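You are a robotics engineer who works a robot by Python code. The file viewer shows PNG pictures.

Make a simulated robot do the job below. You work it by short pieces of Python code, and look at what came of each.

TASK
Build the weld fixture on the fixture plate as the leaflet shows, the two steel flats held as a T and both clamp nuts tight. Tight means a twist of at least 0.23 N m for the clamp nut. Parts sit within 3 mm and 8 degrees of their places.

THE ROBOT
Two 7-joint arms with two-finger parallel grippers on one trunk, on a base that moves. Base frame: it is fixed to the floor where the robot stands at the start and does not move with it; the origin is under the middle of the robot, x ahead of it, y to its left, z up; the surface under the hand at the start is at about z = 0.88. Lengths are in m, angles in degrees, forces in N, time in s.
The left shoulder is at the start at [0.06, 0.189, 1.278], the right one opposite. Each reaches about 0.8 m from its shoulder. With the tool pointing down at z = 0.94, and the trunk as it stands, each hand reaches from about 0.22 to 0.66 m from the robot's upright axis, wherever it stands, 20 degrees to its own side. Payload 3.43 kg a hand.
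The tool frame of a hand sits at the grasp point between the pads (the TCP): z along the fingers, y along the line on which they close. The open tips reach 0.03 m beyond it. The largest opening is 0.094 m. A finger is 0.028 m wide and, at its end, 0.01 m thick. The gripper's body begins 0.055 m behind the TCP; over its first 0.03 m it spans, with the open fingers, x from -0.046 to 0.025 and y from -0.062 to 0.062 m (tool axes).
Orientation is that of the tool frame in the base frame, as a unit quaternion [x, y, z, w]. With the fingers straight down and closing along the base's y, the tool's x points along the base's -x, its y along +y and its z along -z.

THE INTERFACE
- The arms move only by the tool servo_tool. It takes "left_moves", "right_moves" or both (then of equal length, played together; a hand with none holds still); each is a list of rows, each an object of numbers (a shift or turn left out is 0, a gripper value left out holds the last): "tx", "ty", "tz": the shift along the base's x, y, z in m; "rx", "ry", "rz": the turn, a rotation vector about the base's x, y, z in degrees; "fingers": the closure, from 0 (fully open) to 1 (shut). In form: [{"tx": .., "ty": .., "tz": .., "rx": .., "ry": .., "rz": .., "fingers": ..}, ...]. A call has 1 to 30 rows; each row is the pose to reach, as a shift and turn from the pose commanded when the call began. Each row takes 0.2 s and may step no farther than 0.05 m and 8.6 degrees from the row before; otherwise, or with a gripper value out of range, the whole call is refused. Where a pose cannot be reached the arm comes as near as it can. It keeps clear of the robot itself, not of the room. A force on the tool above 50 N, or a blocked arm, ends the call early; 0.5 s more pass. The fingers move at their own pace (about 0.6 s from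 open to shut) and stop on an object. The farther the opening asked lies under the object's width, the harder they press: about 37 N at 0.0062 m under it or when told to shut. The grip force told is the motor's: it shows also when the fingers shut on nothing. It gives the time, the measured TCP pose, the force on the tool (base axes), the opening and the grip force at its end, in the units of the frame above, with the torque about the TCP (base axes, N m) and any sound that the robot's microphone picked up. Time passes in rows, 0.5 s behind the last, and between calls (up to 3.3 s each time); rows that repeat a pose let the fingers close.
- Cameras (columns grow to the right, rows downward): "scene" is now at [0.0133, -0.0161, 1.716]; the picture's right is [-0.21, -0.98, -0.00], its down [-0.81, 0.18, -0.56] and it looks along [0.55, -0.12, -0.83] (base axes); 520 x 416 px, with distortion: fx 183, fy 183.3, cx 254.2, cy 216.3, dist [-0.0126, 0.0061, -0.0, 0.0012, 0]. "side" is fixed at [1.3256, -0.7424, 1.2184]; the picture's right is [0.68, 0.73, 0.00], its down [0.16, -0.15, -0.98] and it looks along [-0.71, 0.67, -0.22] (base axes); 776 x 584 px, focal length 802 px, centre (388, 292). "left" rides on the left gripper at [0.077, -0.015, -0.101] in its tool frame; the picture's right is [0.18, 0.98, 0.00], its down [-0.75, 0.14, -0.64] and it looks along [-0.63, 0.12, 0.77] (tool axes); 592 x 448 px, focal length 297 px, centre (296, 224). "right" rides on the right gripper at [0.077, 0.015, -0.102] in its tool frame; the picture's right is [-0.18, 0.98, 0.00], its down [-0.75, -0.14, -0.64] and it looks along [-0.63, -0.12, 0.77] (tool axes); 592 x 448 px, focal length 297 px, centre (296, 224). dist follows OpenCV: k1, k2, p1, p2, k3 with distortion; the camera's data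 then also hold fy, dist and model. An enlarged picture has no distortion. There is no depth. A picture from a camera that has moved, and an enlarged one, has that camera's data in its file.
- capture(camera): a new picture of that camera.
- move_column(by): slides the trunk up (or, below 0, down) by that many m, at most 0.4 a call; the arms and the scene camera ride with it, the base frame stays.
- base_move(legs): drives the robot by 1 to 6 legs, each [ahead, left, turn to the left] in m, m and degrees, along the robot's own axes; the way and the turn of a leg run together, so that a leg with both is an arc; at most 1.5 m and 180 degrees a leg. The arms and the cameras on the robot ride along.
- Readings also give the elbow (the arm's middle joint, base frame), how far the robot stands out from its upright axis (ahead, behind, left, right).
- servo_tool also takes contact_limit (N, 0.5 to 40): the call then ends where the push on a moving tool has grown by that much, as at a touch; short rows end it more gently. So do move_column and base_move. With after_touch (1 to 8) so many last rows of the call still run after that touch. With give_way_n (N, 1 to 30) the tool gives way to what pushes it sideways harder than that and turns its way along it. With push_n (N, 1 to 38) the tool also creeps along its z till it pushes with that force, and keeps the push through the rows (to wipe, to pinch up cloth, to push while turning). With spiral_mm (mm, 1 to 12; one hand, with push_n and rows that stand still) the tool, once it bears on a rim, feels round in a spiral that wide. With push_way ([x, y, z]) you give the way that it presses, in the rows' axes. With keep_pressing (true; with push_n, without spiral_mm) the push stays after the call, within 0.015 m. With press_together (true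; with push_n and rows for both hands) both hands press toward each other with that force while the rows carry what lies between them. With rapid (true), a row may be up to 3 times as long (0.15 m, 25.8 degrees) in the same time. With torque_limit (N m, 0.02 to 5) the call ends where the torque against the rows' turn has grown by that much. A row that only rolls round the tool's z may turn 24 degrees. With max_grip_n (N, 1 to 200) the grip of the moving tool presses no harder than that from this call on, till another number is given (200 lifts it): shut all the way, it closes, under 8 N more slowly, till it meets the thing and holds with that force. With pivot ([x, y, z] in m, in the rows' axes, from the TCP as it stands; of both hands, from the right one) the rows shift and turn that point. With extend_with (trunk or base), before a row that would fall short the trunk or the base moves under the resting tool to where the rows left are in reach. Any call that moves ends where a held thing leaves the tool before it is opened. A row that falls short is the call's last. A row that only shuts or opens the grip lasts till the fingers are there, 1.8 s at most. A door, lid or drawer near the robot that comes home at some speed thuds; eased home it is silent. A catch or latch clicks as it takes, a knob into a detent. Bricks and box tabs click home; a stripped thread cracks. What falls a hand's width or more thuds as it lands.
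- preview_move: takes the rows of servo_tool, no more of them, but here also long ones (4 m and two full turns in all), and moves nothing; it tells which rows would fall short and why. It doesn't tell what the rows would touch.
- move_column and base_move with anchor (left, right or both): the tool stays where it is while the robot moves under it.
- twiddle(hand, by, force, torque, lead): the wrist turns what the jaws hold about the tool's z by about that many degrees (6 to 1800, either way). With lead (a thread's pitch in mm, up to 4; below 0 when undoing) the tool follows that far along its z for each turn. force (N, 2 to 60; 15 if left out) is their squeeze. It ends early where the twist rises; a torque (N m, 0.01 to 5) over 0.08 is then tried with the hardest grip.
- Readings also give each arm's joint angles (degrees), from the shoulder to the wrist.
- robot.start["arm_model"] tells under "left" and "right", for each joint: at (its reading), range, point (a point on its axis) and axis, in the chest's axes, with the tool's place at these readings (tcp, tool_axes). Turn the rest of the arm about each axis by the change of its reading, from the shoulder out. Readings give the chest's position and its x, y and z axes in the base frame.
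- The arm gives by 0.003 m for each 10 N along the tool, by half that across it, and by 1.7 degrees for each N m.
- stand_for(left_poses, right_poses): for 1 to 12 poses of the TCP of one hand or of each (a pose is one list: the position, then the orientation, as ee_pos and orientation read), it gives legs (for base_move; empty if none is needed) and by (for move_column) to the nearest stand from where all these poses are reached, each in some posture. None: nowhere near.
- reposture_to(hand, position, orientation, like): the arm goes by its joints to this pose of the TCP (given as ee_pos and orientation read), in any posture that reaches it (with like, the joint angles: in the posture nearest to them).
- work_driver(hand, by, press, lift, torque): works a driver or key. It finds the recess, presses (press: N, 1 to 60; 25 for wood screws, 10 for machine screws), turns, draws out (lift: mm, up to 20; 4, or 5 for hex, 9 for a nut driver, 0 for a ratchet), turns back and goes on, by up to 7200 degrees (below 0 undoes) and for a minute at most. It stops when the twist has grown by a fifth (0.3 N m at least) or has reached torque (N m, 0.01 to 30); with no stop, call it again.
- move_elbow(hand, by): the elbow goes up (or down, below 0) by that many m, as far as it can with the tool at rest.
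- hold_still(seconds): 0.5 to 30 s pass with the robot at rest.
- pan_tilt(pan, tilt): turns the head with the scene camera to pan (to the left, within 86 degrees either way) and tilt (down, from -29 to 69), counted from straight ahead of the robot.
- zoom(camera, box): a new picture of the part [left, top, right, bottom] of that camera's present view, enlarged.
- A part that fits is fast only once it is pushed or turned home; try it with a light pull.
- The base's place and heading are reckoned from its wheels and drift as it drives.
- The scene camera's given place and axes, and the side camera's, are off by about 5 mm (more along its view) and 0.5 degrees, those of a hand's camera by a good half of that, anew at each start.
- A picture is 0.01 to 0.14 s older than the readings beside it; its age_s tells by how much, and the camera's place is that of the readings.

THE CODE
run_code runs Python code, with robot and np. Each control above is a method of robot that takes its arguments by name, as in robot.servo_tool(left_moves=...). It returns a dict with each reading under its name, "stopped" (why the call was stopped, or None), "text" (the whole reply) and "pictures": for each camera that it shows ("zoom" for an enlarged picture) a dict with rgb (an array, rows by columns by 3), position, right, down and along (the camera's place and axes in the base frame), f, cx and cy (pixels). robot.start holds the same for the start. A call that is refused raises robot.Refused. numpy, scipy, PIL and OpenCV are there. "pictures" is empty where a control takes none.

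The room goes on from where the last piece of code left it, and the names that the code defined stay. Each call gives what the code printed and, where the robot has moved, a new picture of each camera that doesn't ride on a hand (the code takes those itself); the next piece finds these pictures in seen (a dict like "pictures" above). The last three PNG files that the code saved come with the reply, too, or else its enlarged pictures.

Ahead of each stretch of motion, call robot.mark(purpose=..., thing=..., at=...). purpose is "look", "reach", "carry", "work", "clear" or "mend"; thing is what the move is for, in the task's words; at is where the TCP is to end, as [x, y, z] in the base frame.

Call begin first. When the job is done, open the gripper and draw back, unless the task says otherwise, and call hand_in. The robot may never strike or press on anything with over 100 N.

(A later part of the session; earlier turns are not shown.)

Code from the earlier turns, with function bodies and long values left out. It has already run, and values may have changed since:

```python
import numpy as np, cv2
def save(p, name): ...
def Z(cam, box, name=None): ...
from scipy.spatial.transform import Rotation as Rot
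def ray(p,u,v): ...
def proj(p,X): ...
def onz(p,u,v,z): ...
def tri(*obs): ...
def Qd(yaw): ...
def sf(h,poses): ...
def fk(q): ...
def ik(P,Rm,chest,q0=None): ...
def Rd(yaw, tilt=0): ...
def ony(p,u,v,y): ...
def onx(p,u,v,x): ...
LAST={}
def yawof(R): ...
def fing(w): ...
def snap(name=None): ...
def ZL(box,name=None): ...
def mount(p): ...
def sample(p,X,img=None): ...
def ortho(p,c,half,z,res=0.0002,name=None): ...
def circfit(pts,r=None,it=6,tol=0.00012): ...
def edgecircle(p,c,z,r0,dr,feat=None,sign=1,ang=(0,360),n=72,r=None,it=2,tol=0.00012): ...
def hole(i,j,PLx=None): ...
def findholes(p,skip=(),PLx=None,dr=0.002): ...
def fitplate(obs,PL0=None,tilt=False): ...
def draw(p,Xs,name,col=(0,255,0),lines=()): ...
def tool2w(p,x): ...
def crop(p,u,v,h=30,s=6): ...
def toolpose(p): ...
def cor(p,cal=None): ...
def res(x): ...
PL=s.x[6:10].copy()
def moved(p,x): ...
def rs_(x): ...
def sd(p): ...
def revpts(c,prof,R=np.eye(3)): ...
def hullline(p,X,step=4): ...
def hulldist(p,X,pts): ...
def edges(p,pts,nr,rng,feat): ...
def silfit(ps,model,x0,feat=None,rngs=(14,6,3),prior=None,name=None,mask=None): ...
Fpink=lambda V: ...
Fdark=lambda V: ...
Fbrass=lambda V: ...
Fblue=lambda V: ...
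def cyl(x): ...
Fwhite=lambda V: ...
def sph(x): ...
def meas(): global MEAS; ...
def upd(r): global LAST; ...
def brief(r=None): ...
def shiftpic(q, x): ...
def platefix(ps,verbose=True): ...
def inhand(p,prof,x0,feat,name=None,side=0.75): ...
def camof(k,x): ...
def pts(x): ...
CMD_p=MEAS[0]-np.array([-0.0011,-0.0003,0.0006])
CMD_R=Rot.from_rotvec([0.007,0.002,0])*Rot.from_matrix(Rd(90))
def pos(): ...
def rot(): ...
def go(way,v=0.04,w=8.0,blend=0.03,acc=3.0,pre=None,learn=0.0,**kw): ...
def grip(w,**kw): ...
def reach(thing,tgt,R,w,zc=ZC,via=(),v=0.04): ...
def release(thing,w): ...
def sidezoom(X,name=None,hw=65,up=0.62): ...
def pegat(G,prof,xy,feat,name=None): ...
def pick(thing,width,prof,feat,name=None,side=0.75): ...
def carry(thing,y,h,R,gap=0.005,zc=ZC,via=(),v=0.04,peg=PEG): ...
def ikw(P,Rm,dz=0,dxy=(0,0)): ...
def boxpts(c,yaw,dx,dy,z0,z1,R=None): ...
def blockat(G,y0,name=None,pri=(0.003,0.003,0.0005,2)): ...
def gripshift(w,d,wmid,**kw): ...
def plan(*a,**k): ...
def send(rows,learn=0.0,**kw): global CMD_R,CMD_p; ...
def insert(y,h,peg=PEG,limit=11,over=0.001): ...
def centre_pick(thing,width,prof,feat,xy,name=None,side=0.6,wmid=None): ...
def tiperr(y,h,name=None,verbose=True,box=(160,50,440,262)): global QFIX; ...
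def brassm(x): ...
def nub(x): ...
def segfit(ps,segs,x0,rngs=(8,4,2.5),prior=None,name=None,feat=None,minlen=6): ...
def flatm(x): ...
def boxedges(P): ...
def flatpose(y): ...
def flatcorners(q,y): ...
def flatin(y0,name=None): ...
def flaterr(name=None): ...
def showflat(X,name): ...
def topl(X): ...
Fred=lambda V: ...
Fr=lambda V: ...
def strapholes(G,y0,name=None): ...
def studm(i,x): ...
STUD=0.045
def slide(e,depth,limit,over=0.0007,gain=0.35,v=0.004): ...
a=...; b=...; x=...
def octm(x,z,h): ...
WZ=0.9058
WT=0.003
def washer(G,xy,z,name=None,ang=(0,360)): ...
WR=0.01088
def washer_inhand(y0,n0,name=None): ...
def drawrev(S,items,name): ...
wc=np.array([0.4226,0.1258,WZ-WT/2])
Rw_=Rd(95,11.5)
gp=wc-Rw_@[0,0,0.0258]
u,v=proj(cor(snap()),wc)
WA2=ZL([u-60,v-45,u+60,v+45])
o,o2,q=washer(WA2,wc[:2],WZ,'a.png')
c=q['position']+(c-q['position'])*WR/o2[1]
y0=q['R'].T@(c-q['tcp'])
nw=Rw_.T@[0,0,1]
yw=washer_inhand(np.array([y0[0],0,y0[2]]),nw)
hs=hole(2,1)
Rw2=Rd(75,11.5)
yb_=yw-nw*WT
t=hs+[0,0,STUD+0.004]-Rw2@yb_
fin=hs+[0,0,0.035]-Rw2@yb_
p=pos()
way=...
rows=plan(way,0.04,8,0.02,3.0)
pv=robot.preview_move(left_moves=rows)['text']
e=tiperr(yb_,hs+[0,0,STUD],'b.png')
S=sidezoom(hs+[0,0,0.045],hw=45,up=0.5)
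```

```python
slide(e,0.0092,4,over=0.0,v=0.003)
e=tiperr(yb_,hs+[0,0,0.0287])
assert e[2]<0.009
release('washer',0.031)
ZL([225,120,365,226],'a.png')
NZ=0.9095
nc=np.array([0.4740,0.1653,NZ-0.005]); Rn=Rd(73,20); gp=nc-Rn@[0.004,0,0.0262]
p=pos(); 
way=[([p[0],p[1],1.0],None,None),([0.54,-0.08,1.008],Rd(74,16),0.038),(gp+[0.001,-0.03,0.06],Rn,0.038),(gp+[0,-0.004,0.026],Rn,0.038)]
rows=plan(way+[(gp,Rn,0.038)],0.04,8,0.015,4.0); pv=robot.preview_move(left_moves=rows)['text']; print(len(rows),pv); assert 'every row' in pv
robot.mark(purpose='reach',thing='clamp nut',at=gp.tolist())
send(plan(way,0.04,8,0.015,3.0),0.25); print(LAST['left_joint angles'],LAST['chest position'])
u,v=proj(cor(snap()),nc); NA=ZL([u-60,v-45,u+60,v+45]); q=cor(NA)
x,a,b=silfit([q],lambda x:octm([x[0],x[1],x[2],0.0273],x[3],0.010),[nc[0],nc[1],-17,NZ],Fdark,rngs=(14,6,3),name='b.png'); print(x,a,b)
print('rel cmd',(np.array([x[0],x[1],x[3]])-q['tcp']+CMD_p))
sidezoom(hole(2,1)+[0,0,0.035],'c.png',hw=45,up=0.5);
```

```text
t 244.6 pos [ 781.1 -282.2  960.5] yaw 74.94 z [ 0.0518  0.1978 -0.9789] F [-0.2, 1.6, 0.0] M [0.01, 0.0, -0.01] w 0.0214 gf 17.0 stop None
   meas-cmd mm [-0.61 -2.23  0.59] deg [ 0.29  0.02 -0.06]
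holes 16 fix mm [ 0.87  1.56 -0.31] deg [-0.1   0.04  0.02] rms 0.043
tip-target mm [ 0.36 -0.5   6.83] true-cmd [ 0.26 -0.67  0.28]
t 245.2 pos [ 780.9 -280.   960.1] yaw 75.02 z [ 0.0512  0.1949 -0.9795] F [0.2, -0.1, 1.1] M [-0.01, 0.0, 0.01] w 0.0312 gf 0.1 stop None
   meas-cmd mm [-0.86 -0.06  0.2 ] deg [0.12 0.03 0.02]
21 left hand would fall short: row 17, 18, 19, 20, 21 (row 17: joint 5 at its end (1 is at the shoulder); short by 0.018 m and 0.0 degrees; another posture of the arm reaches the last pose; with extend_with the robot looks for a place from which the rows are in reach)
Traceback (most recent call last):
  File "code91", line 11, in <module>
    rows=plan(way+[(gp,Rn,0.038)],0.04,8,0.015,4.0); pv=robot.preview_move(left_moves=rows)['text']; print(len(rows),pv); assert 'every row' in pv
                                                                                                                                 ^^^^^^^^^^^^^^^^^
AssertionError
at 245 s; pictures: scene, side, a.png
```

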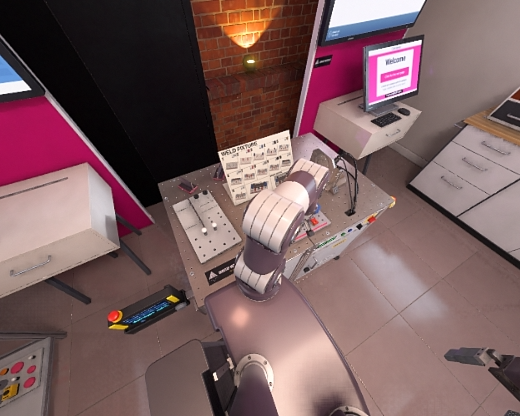

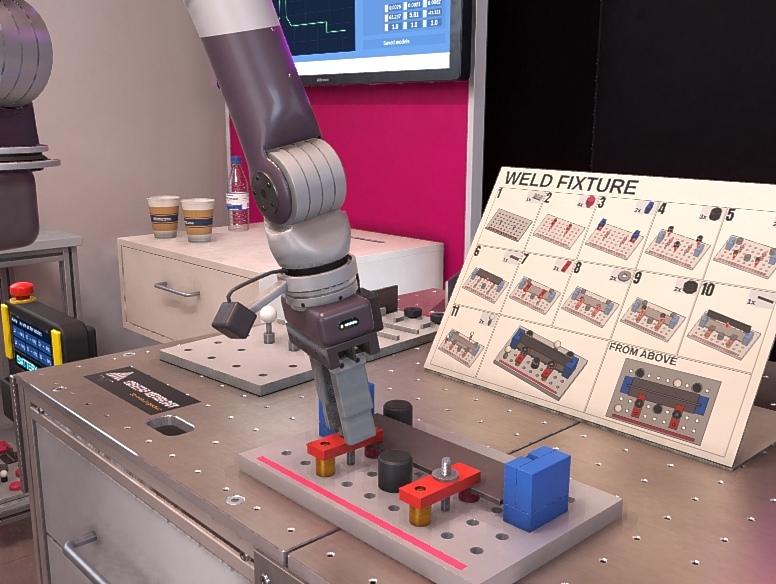

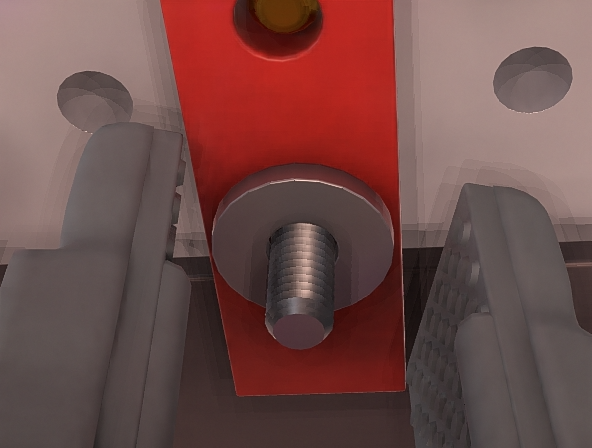

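```python
way=[([p[0],p[1],1.0],Rd(75,9),None),([0.66,-0.17,1.005],Rd(74,4),0.036),([0.53,-0.05,1.008],Rd(73,8),0.038),(gp+[0.001,-0.03,0.06],Rn,0.038),(gp+[0,-0.004,0.026],Rn,0.038)]
rows=plan(way+[(gp,Rn,0.038)],0.04,8,0.015,4.0); pv=robot.preview_move(left_moves=rows)['text']; print(len(rows),pv); assert 'every row' in pv
robot.mark(purpose='reach',thing='clamp nut',at=gp.tolist())
send(plan(way,0.04,8,0.015,3.0),0.25); print(LAST['left_joint angles'],LAST['chest position'])
u,v=proj(cor(snap()),nc); NA=ZL([u-60,v-45,u+60,v+45]); q=cor(NA)
x,a,b=silfit([q],lambda x:octm([x[0],x[1],x[2],0.0273],x[3],0.010),[nc[0],nc[1],-17,NZ],Fdark,rngs=(14,6,3),name='b.png'); print(x,a,b)
print('rel cmd',(np.array([x[0],x[1],x[3]])-q['tcp']+CMD_p))
sidezoom(hole(2,1)+[0,0,0.035],'c.png',hw=45,up=0.5);
```

```text
21 every row is in reach
t 250.0 pos [471.9 155.1 957.3] yaw 72.92 z [ 0.0996  0.3285 -0.9392] F [-0.2, 0.1, 0.1] M [-0.03, -0.02, 0.01] w 0.0371 gf 0.0 stop None
   meas-cmd mm [-0.59 -1.25  0.79] deg [ 0.09  0.05 -0.08]
[91.9, 79.7, 15.3, 24.8, 10.0, 41.5, -26.3] [0.42, -0.6632, 1.2745]
[  0.4745   0.1656 -17.1358   0.9083] 0.46502171534370973 0.722488038277512
rel cmd [0.475  0.1667 0.9076]
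at 250 s; pictures: scene, side, b.png, c.png
```

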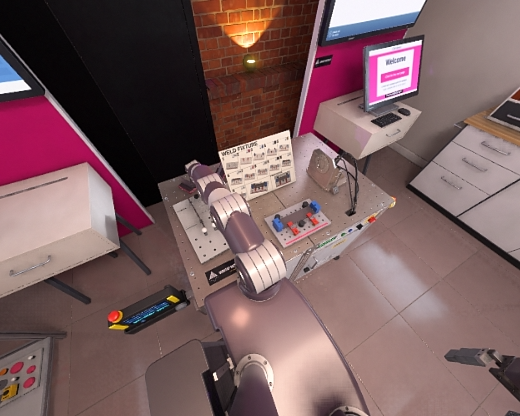

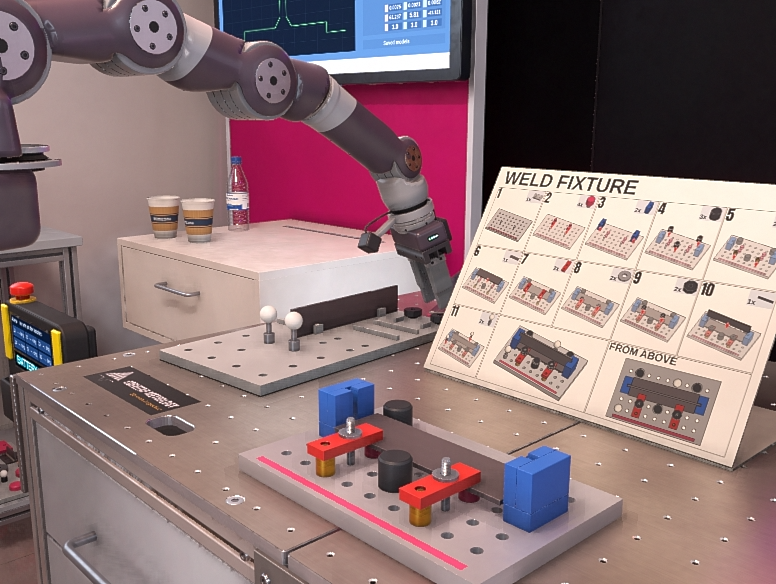

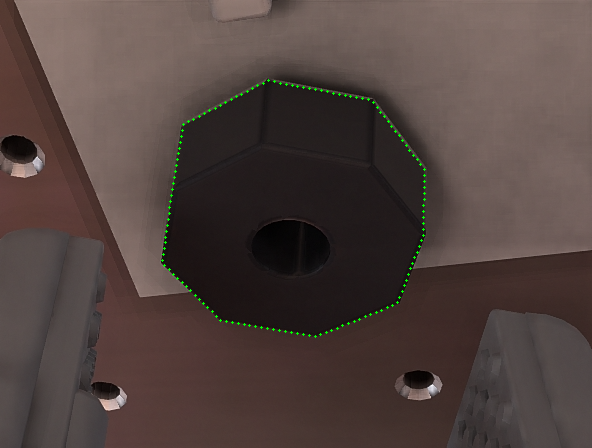

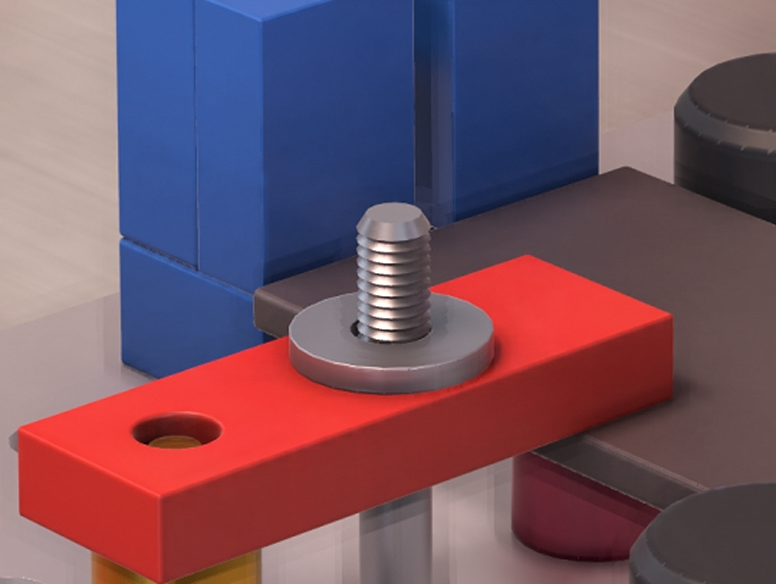

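```python
go([(gp+[0,-0.001,0.012],None,0.038),(gp,None,0.038)],v=0.012,acc=1.5,blend=0.004); print(LAST['left_joint angles'])
def nutpts(q,y,Rrel):
    a=np.radians(22.5+45*np.arange(8)); R_=0.0273/2/np.cos(np.pi/8)
    L=np.array([[R_*np.cos(t),R_*np.sin(t),-k] for t in a for k in(0,0.010)])
    return q['tcp']+(np.array(y[:3])+L@(Rrel@Rot.from_euler('zy',[y[3],y[4]],degrees=True).as_matrix()).T)@q['R'].T
def nut_inhand(y0,Rrel,name=None,sides=False,pri=(0.004,0.002,0.001,3,1)):
    G=ZL([225,125,365,231]); q=cor(G); y0=np.array(y0,float)
    mask=None if sides else (lambda p,pts,nr:(np.abs(nr@np.array([0.985,0.17]))<0.85)&~((pts[:,0]<235)&(pts[:,1]>230)))
    y,a,b=silfit([q],lambda y:nutpts(q,y,Rrel),y0,Fdark,rngs=(14,6,3),name=name,mask=mask,prior=lambda y:(y-y0)/np.array(pri))
    print('nut top centre in tool',np.round(y[:3]*1000,2),np.round(y[3:],2),round(a,2),round(b,2)); return y
Rrel=Rn.T@Rot.from_euler('z',73,degrees=True).as_matrix(); nn=Rrel[:,2]
yn=nut_inhand([*(np.array([0.004,0,0.0262])+nn*0.005),0,0],Rrel,'a.png',sides=True)
assert abs(yn[1])<0.003
grip(0.015,max_grip_n=200)
yn=nut_inhand([yn[0],0,yn[2],0,0],Rrel,'b.png',pri=(0.004,0.0003,0.0005,0.5,1))
```

```text
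t 251.3 pos [471.4 160.  930.3] yaw 72.86 z [ 0.0986  0.3281 -0.9395] F [0.6, 0.1, 0.5] M [0.0, 0.0, 0.0] w 0.0371 gf 0.0 stop None
   meas-cmd mm [-1.08 -0.29 -0.17] deg [ 0.06  0.13 -0.13]
[91.8, 90.3, 7.5, 19.7, 9.5, 43.8, -25.5]
nut top centre in tool [ 1.3   0.17 23.66] [0.07 0.82] 0.38 0.87
t 251.8 pos [471.6 160.9 929.8] yaw 72.97 z [ 0.0987  0.3267 -0.94  ] F [-0.9, 1.1, 0.5] M [0.02, 0.03, -0.02] w 0.0267 gf 36.9 stop None
   meas-cmd mm [-0.93  0.53 -0.73] deg [-0.03  0.08 -0.02]
nut top centre in tool [ 1.21  0.16 24.24] [ 0.02 -0.06] 0.06 0.92
at 252 s; pictures: scene, side, a.png, b.png
```

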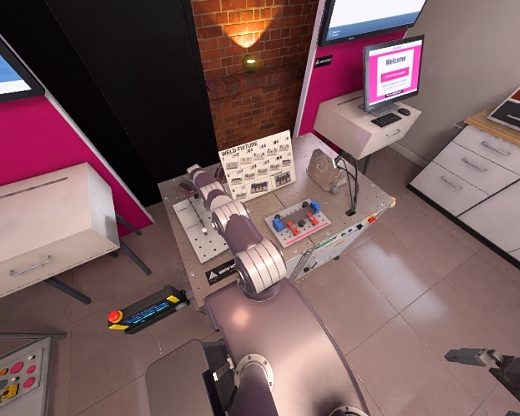

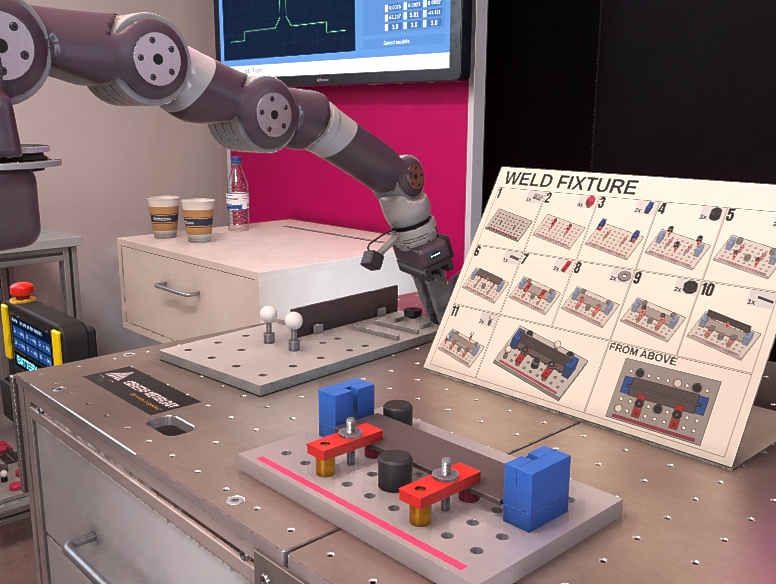

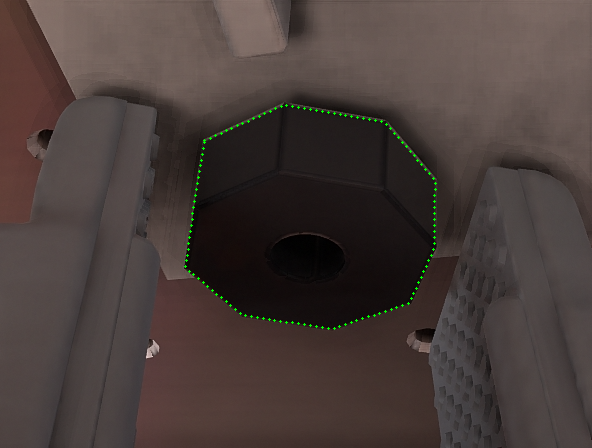

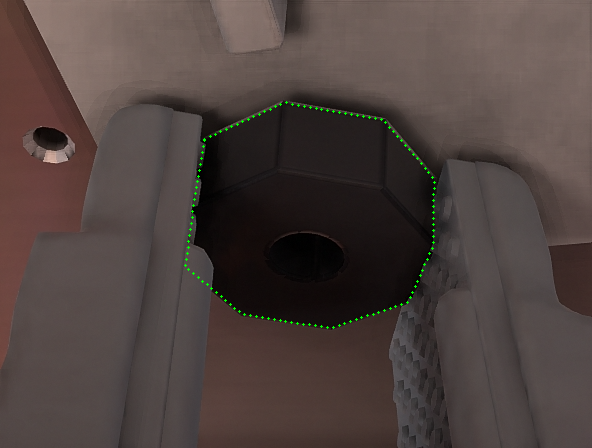

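```python
yn=np.array([0.0022,0,0.0223,0,0]); NH=0.014
ynb=yn[:3]-nn*NH
hs=hole(6,1); R1=Rd(105,20)
t=hs+[0,0,STUD+0.005]-R1@ynb; p=pos()
way=[(p+[0,-0.004,0.035],None,None),([0.485,0.09,1.0],Rd(76,16),None),([0.54,-0.06,1.012],Rd(82,6),None),([0.72,-0.19,1.012],Rd(94,6),None),([t[0]-0.03,t[1]+0.012,1.008],R1,None),([t[0],t[1],1.0],R1,None),(t,R1,None)]
rows=plan(way,0.04,8,0.02,3.0); pv=robot.preview_move(left_moves=rows)['text']; print(len(rows),pv); assert 'every row' in pv
robot.mark(purpose='carry',thing='clamp nut',at=(t-[0,0,0.007]).tolist())
send(rows,0.25); print(LAST['left_joint angles'])
e=tiperr(ynb,hs+[0,0,STUD],'b.png')
G=ZL([225,125,365,231],'a.png'); S=sidezoom(hs+[0,0,0.052],'c.png',hw=45,up=0.5)
```

```text
21 every row is in reach
t 257.1 pos [ 904.8 -280.8  982.9] yaw 105.02 z [-0.0919  0.3321 -0.9388] F [0.0, -0.1, 0.5] M [-0.01, 0.02, -0.04] w 0.0267 gf 36.9 stop None
   meas-cmd mm [ 0.41 -1.52 -0.85] deg [0.11 0.2  0.02]
[15.1, 40.6, 48.3, 51.8, -30.2, 43.2, 112.0]
holes 14 fix mm [-0.36 -0.31  1.62] deg [-0.07 -0.03  0.05] rms 0.082
tip-target mm [-0.06 -1.81  5.78] true-cmd [ 0.02 -1.68  0.86]
at 257 s; pictures: scene, side, b.png, a.png, c.png
```

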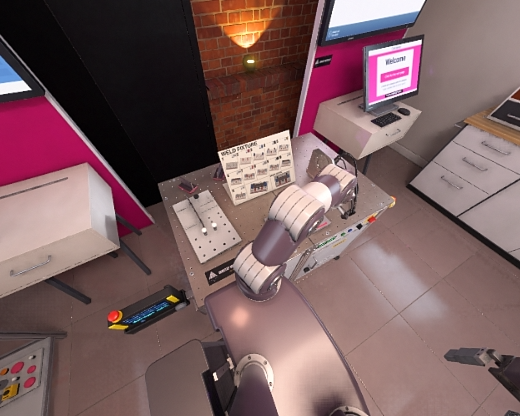

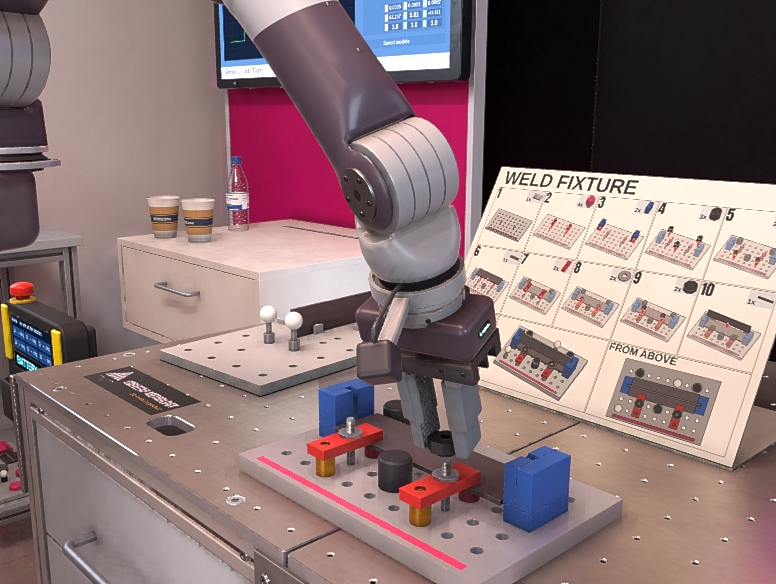

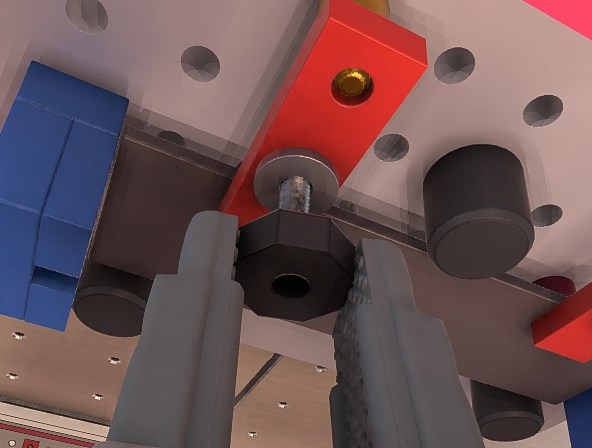

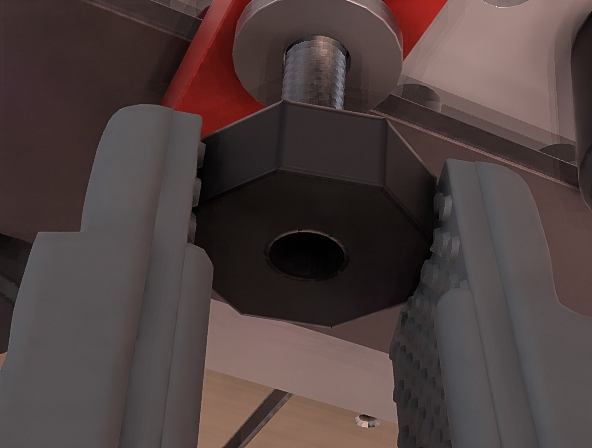

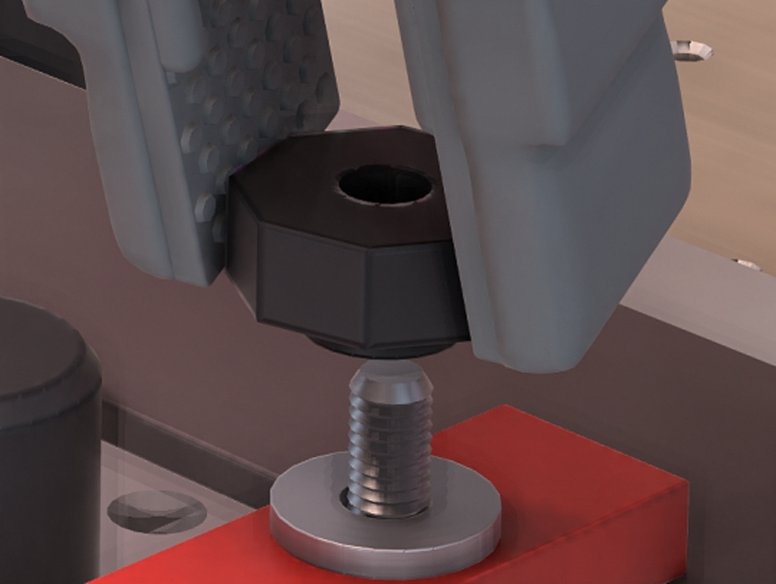

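```python
def sameq(G):
    q=dict(cor(G))
    for k in ('position','right','down','along','tcp','R'): q[k]=QFIX[k]
    return q
q=sameq(G)
X,er=tri((q,306,255),(S,385,184)); print('bore top - stud top',(X-hs-[0,0,STUD])*1000,er*1000,'tool',q['R'].T@(X-q['tcp'])*1000)
for a_,b_ in (((279,169),(262,222)),((384,186),(368,248)),((282,100),(258,320)),((386,118),(367,346))):
    X2,er=tri((q,*a_),(S,*b_)); print((X2-hs-[0,0,STUD])*1000,er*1000)
yn[:3]=q['R'].T@(X-q['tcp']); ynb=yn[:3]-nn*NH
def cone(c,ang,dz=0.0,step=6.0):
    n=int(np.ceil(abs(ang)/step))+1; rows=[]; p=pos()
    for k in range(1,n+1):
        s=(k-0.5)/(n-1) if k<n else 1.0; s=min(s,1.0)
        Rr=Rot.from_euler('z',ang*s,degrees=True); d=c+Rr.apply(p-c)-p
        rows.append(dict(tx=float(d[0]),ty=float(d[1]),tz=float(dz*s),rz=float(ang*s)))
    return rows
print(robot.preview_move(left_moves=cone(hs,-120))['text'])
```

```text
bore top - stud top [ 0.0874 -1.5905 19.2493] [0.0449 0.0449] tool [ 2.2024 -0.1595 22.866 ]
[ 12.4786 -27.669   28.8574] [2.9244 2.9244]
[-7.2236 -0.3974  8.0785] [3.7019 3.7019]
[ 12.094  -26.9116  19.17  ] [3.3348 3.3348]
[-5.7404 -2.385  -0.7262] [3.9808 3.9808]
every row is in reach
at 257 s; pictures: scene, side
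```

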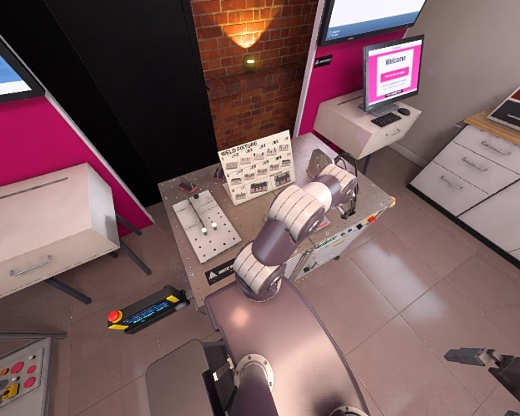

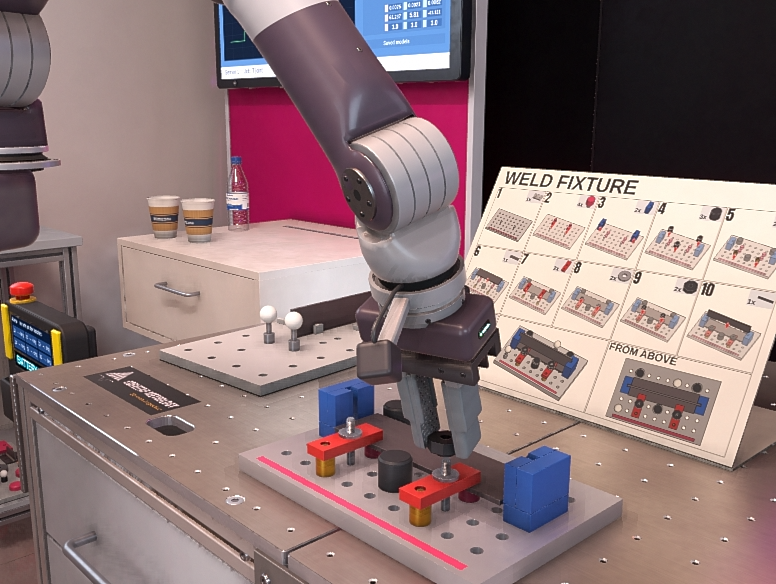

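```python
e=np.array([0.0001,-0.0016,0.00525])
zs=[0.002,0.004]+list(np.arange(0.0052,0.0112,0.001))
send([dict(tx=-0.0001,ty=0.0012,tz=-float(z)) for z in zs],contact_limit=3.5)
e=tiperr(ynb,hs+[0,0,STUD],'b.png'); S=sidezoom(hs+[0,0,0.047],'c.png',hw=45,up=0.5)
```

```text
t 259.0 pos [ 905.  -280.6  976. ] yaw 105.06 z [-0.0905  0.3298 -0.9397] F [-0.7, -1.2, -0.5] M [-0.06, 0.0, -0.01] w 0.0267 gf 37.6 stop stopped in row 7 (left hand): the force on the tool changed by as much as was asked; the commanded pose now lies on the row's line, as far along as the tool got
   meas-cmd mm [ 0.72 -2.36 -0.  ] deg [-0.04  0.08  0.06]
holes 12 fix mm [-0.69  1.44  1.09] deg [-0.05  0.07  0.01] rms 0.066
tip-target mm [-0.04  0.3  -2.11] true-cmd [ 0.03 -0.92  1.09]
at 259 s; pictures: scene, side, b.png, c.png
```

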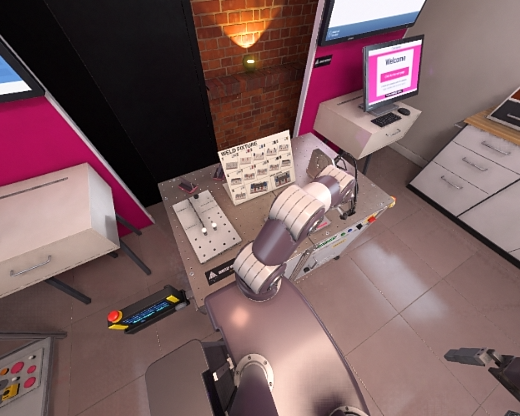

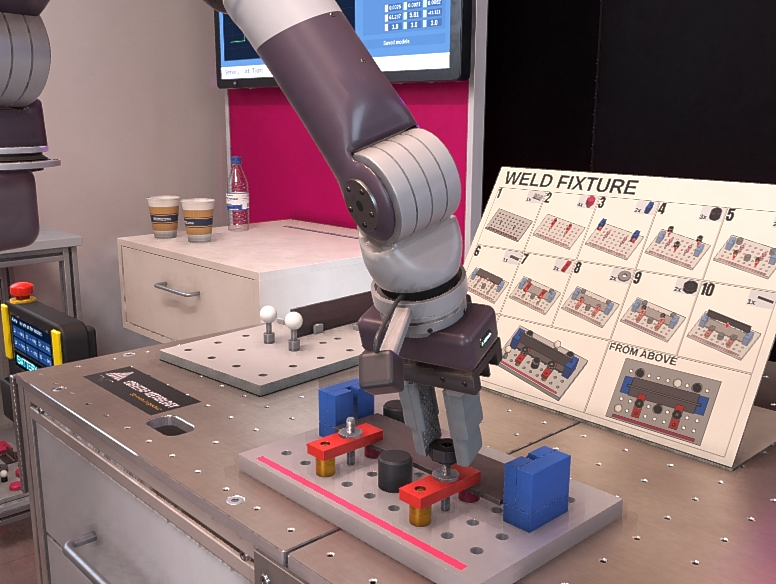

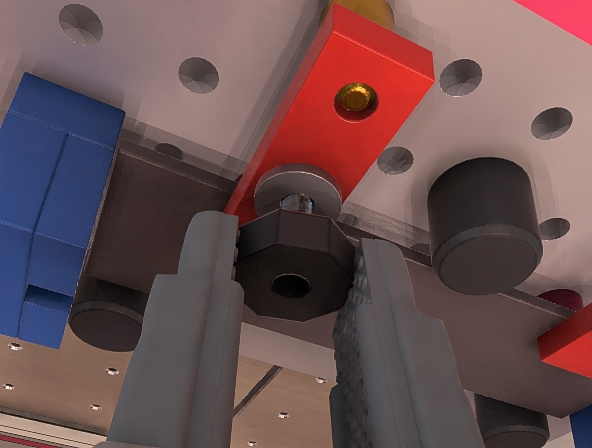

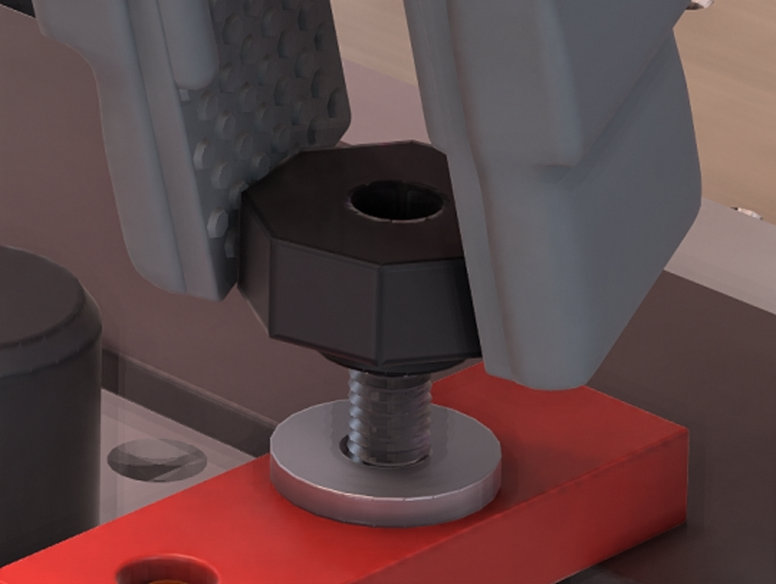

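```python
c=CMD_p+CMD_R.as_matrix()@ynb; print((c-hs)*1000)
rows=cone(c,-120,dz=-0.0004,step=7)
for k,r_ in enumerate(rows):
    s=min(1,(k+1)/3); r_['ty']+=-0.0006*s; r_['tz']+=-0.001*s
robot.mark(purpose='work',thing='clamp nut',at=(pos()+[rows[-1]['tx'],rows[-1]['ty'],rows[-1]['tz']]).tolist())
send(rows,torque_limit=0.2); print(LAST['left_joint angles'])
e=tiperr(ynb,hs+[0,0,STUD],'b.png'); S=sidezoom(hs+[0,0,0.047],'c.png',hw=45,up=0.5)
```

```text
[ 0.033   1.2808 41.8103]
t 263.1 pos [ 894.2 -271.6  974.9] yaw -14.81 z [ 0.3352 -0.0892 -0.9379] F [1.2, -0.6, -0.2] M [-0.04, -0.05, -0.02] w 0.0267 gf 36.1 stop None
   meas-cmd mm [-3.24 -0.03  0.22] deg [-0.12 -0.26  0.19]
[31.6, 63.1, -9.1, 106.6, -109.4, -15.7, 64.6]
holes 3 fix mm [ 1.82 -0.13  1.27] deg [ 0.01 -0.03 -0.02] rms 0.043
tip-target mm [-1.19  0.46 -3.07] true-cmd [-1.42 -0.16  1.49]
at 263 s; pictures: scene, side, b.png, c.png
```

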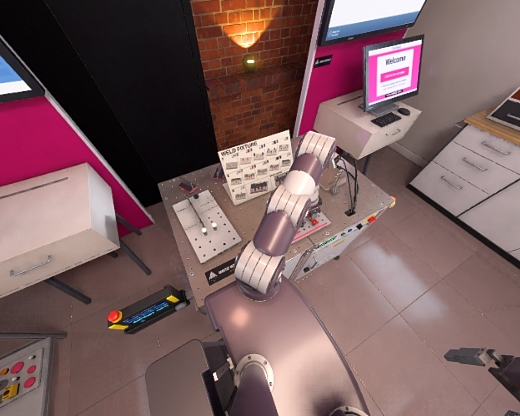

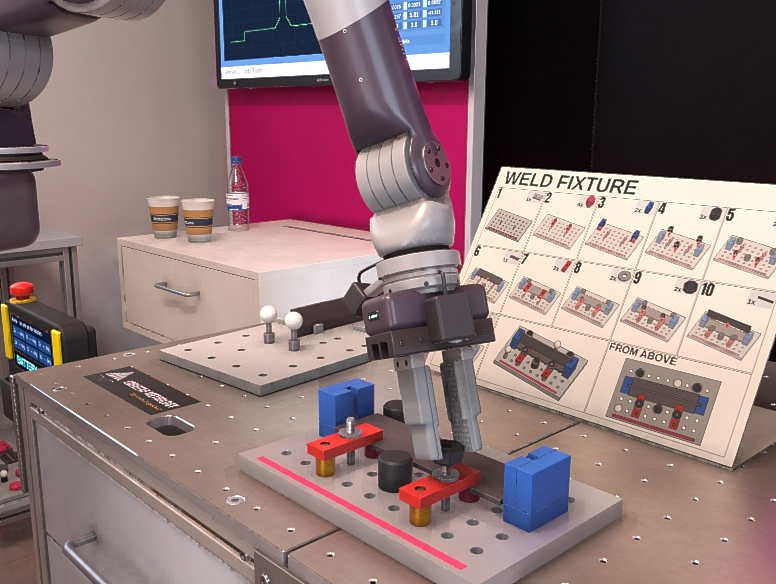

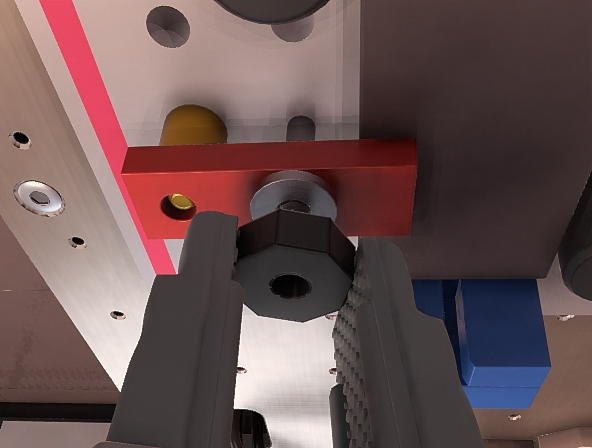

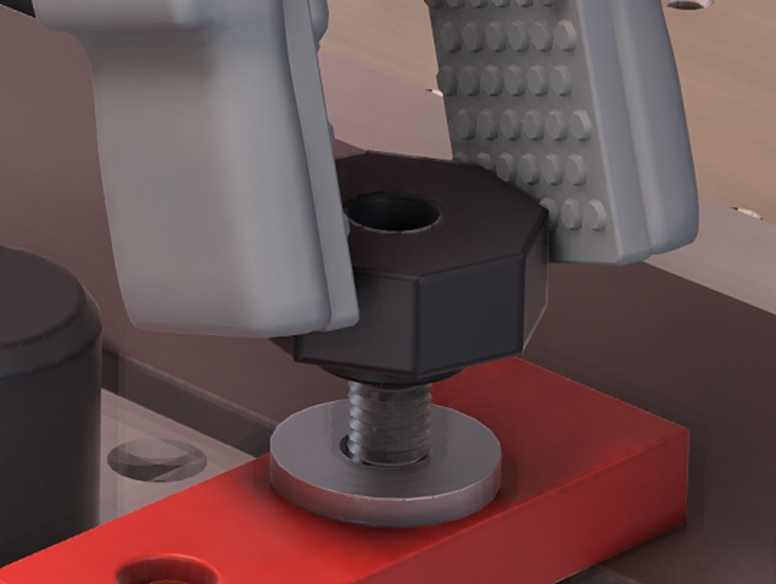

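```python
ztop=PL[2]+STUD-0.0031+NH
def upright(vias,yawf,lift=0.0):
    way=[]
    for (yw_,tl) in vias:
        Rm=Rd(yw_,tl); f=tl/20
        way.append((np.array([hs[0],hs[1],ztop+lift])-Rm@np.array([0.0022*f,0,0.0229*f+0.018*(1-f)]),Rm,None))
    Rm=Rd(yawf); way.append((np.array([hs[0],hs[1],ztop+0.018]),Rm,None))
    return way
for vias,yf_ in (([],30.2),([],75.2),([(20,20),(55,16)],75.2),([(20,21),(50,20),(70,10)],75.2),([(15,22),(40,18)],30.2),([(20,22),(60,20),(100,12)],120.2)):
    rows=plan(upright(vias,yf_),0.03,7,0.0,2.0); print(vias,yf_,len(rows),robot.preview_move(left_moves=rows)['text'])
```

```text
[] 30.2 10 left hand would fall short: row 6, 7, 8, 9, 10 (row 6: joint 5 at its end (1 is at the shoulder); short by 0.001 m and 4.0 degrees; another posture of the arm reaches the last pose; with extend_with the robot looks for a place from which the rows are in reach)
[] 75.2 16 left hand would fall short: row 9, 10, 11, 12, 13, 14, 15, 16 (row 9: joint 5 at its end (1 is at the shoulder); short by 0.001 m and 6.0 degrees; another posture of the arm reaches the last pose; with extend_with the robot looks for a place from which the rows are in reach)
[(20, 20), (55, 16)] 75.2 16 every row is in reach
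[(20, 21), (50, 20), (70, 10)] 75.2 17 every row is in reach
[(15, 22), (40, 18)] 30.2 13 every row is in reach
[(20, 22), (60, 20), (100, 12)] 120.2 22 every row is in reach
at 263 s; pictures: scene, side
```

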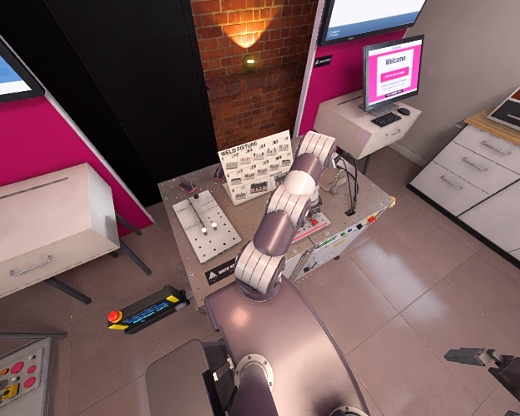

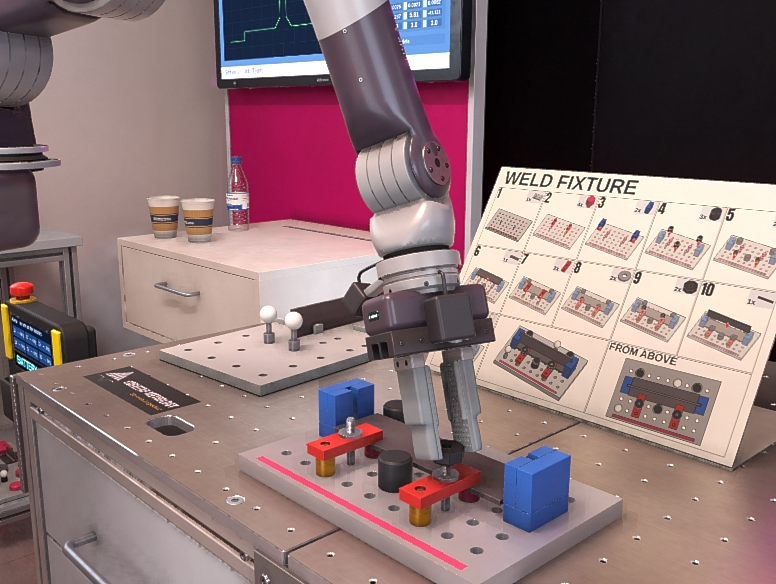

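```python
robot.mark(purpose='work',thing='clamp nut',at=[float(hs[0]),float(hs[1]),float(ztop+0.018)])
grip(0.046)
S=sidezoom(hs+[0,0,0.047],'c.png',hw=45,up=0.5); G=ZL([200,100,400,251],'a.png')
```

```text
t 264.4 pos [ 895.4 -270.6  977.3] yaw -14.87 z [ 0.3329 -0.09   -0.9387] F [0.4, 0.2, 0.6] M [-0.01, 0.0, -0.03] w 0.0459 gf 0.1 stop None
   meas-cmd mm [-2.01  0.92  2.67] deg [-0.15 -0.12  0.13]
at 264 s; pictures: scene, side, c.png, a.png
```

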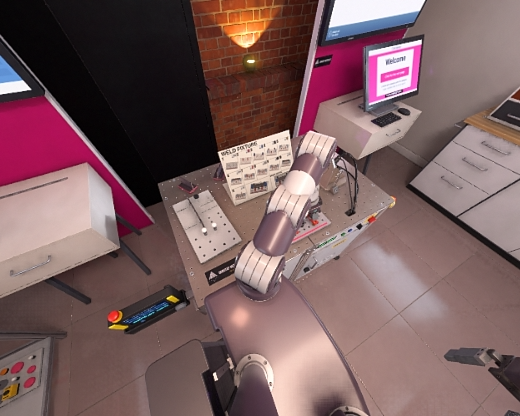

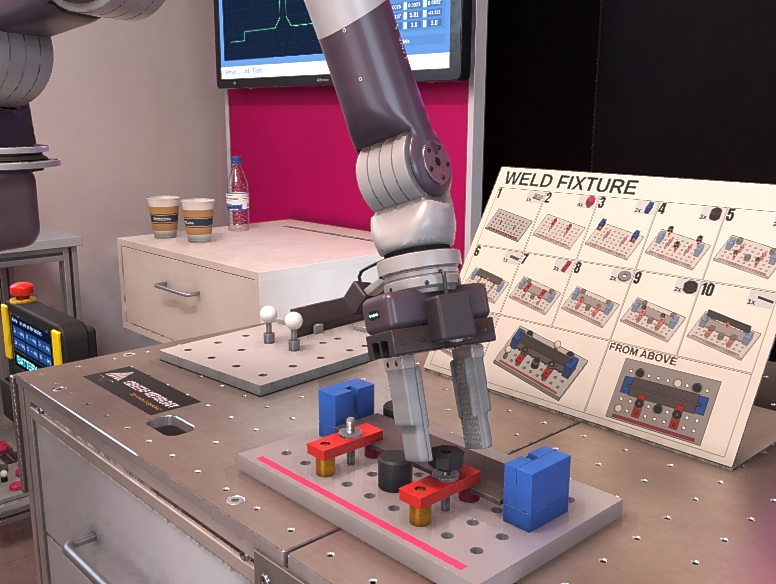

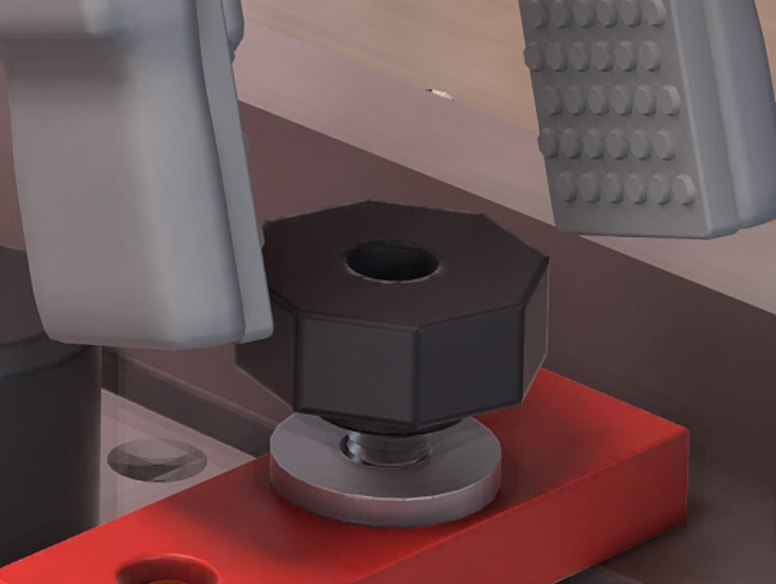

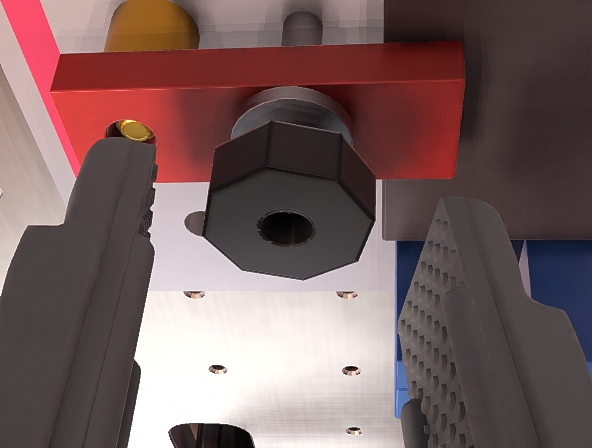

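```python
def nutside(hs,z0,a0,name=None,show=True):
    S=sidezoom(hs+[0,0,0.042],hw=45,up=0.5)
    def onaxis(u,v):
        d=ray(S,u,v); o=S['position']; s=((hs-o)[:2]@d[:2])/(d[:2]@d[:2]); return o+s*d
    best=None
    for aa in ([a0] if a0 is not None else (-15,0,15)):
        o=silfit([S],lambda x:octm([x[0],x[1],x[2],0.0276],x[3],0.010),[hs[0],hs[1],aa,z0],None,rngs=(14,6,3),prior=lambda x:(x[:2]-hs[:2])/0.0001,name=name)
        if best is None or o[2]>best[2]: best=o
    x=best[0]; print('nut top above plate %.2f mm, flats at %.1f'%((x[3]-PL[2])*1000,x[2]),round(best[1],2),round(best[2],2)); return x
x=nutside(hs,ztop-0.005,-15,'a.png')
ztop=x[3]
way=upright([(20,21),(50,20),(70,10)],x[2]+90,lift=0.004)
way[-1]=(way[-1][0]+[0,0,0.0005],way[-1][1],None)
rows=plan(way,0.03,7,0.0,2.0); pv=robot.preview_move(left_moves=rows)['text']; print(len(rows),pv); assert 'every row' in pv
robot.mark(purpose='work',thing='clamp nut',at=way[-1][0].tolist())
send(rows,0.25); print(LAST['left_joint angles'])
e=tiperr(np.array([0,0,0.0185]),np.r_[hs[:2],ztop],'b.png'); sidezoom(hs+[0,0,0.042],'c.png',hw=45,up=0.5);
```

```text
nut top above plate 48.82 mm, flats at -15.0 0.45 0.72
17 every row is in reach
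t 269.0 pos [ 902.6 -275.4  965.8] yaw 74.89 z [ 0.0038  0.0029 -1.    ] F [0.4, -0.1, 0.3] M [0.01, -0.01, 0.02] w 0.0459 gf 0.1 stop None
   meas-cmd mm [-0.35 -1.54  0.53] deg [ 0.16 -0.22 -0.14]
[24.5, 49.6, 28.7, 66.6, -0.2, 34.8, 49.6]
holes 14 fix mm [-0.01  0.99  0.46] deg [-0.02  0.09 -0.02] rms 0.059
tip-target mm [-0.31 -0.5   1.  ] true-cmd [-0.32 -0.4   0.94]
at 269 s; pictures: scene, side, a.png, b.png, c.png
```

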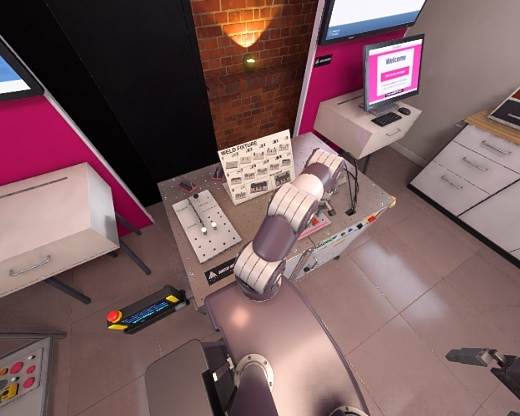

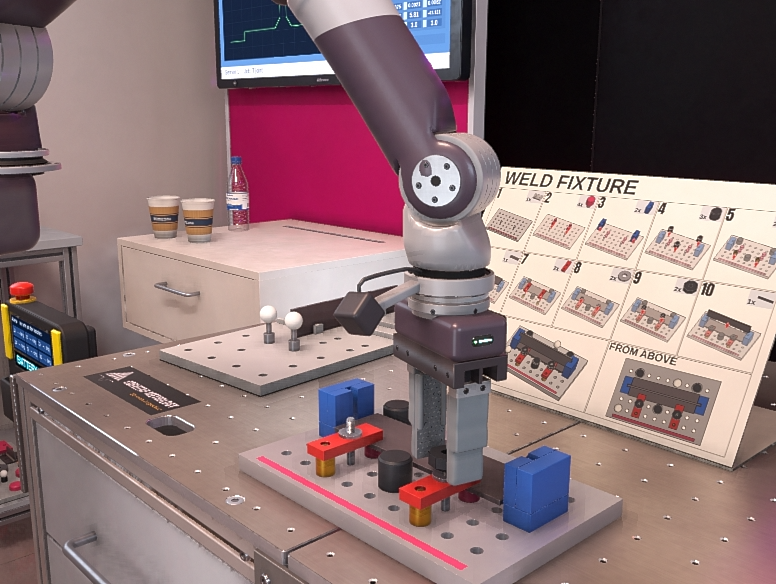

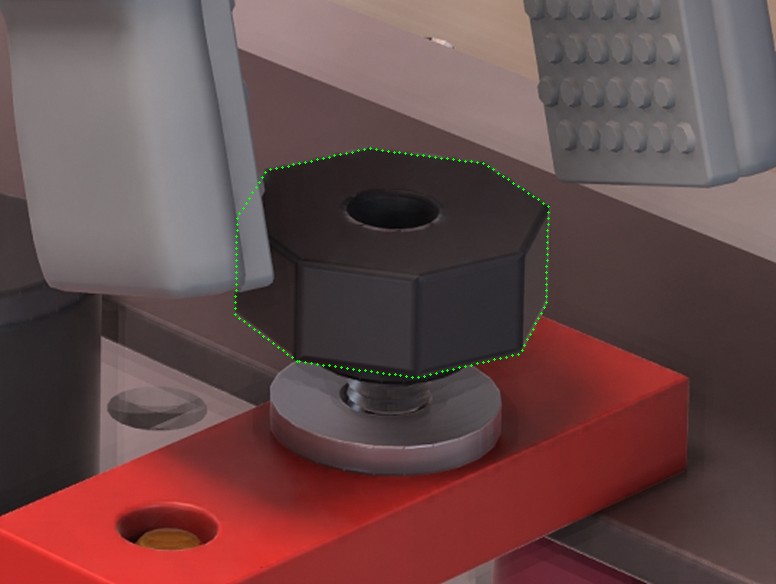

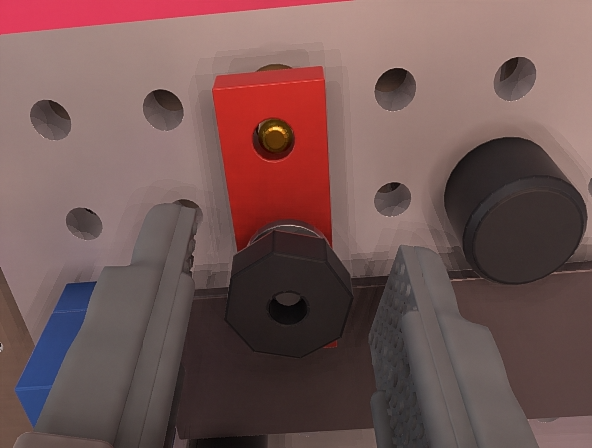

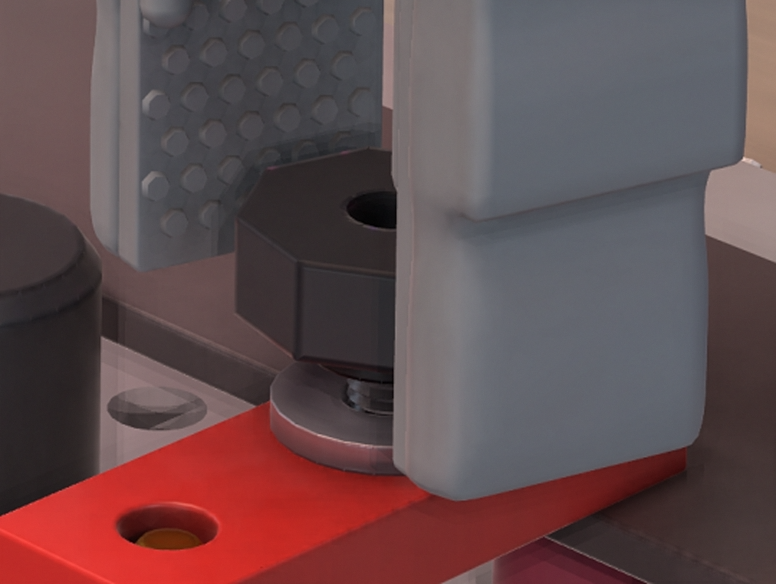

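```python
robot.mark(purpose='work',thing='clamp nut',at=(pos()-[0,0,0.003]).tolist())
r=upd(robot.twiddle(hand='left',by=1260,force=15,torque=0.33,lead=1.25)); print(r['text'])
x=nutside(hs,ztop-0.003,None,'a.png'); ZL([200,100,400,251],'b.png');
```

```text
time: 327.9
left_ee_pos: [0.9021, -0.2747, 0.962]
left_orientation: [0.887, 0.461, -0.001, 0.0]
left_contact_force: [-0.2, -1.0, 0.3]
left_mean force: [-0.33, 0.27, -0.35]
left_moment: [-0.01, 0.02, 0.05]
left_gripper_width: 0.0424
left_finger_force: 0.2
left_joint angles: [24.5, 50.7, 28.2, 66.2, 0.0, 35.0, -150.5]
left_elbow: [0.7329, -0.3521, 1.3698]
right_ee_pos: [0.772, -0.883, 1.2279]
right_orientation: [-0.007, 1.0, 0.0, -0.001]
right_contact_force: [-0.7, -0.2, 0.1]
right_mean force: [-0.23, -0.13, 0.12]
right_moment: [-0.03, -0.01, 0.03]
right_gripper_width: 0.0937
right_finger_force: 0.1
right_joint angles: [7.0, 1.4, 6.5, 122.6, 0.1, 49.4, -7.1]
right_elbow: [0.5426, -0.8602, 1.5816]
trunk travel left (down, up): [-0.844, 0.146]
robot x, y, heading: [0.4177, -0.6618, 1.0]
stands out: [0.542, 0.254, 0.481, 0.285]
chest position: [0.422, -0.6653, 1.2718]
chest axes: [[0.9999, 0.0152, -0.0016], [-0.0152, 0.9999, -0.0005], [0.0015, 0.0006, 1.0]]
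head pan, tilt: [62.0, 56.0]
fingers rolled: 1100.0
strokes: 7
nut top above plate 46.87 mm, flats at 11.6 0.69 0.55
at 328 s; pictures: scene, side, a.png, b.png
```

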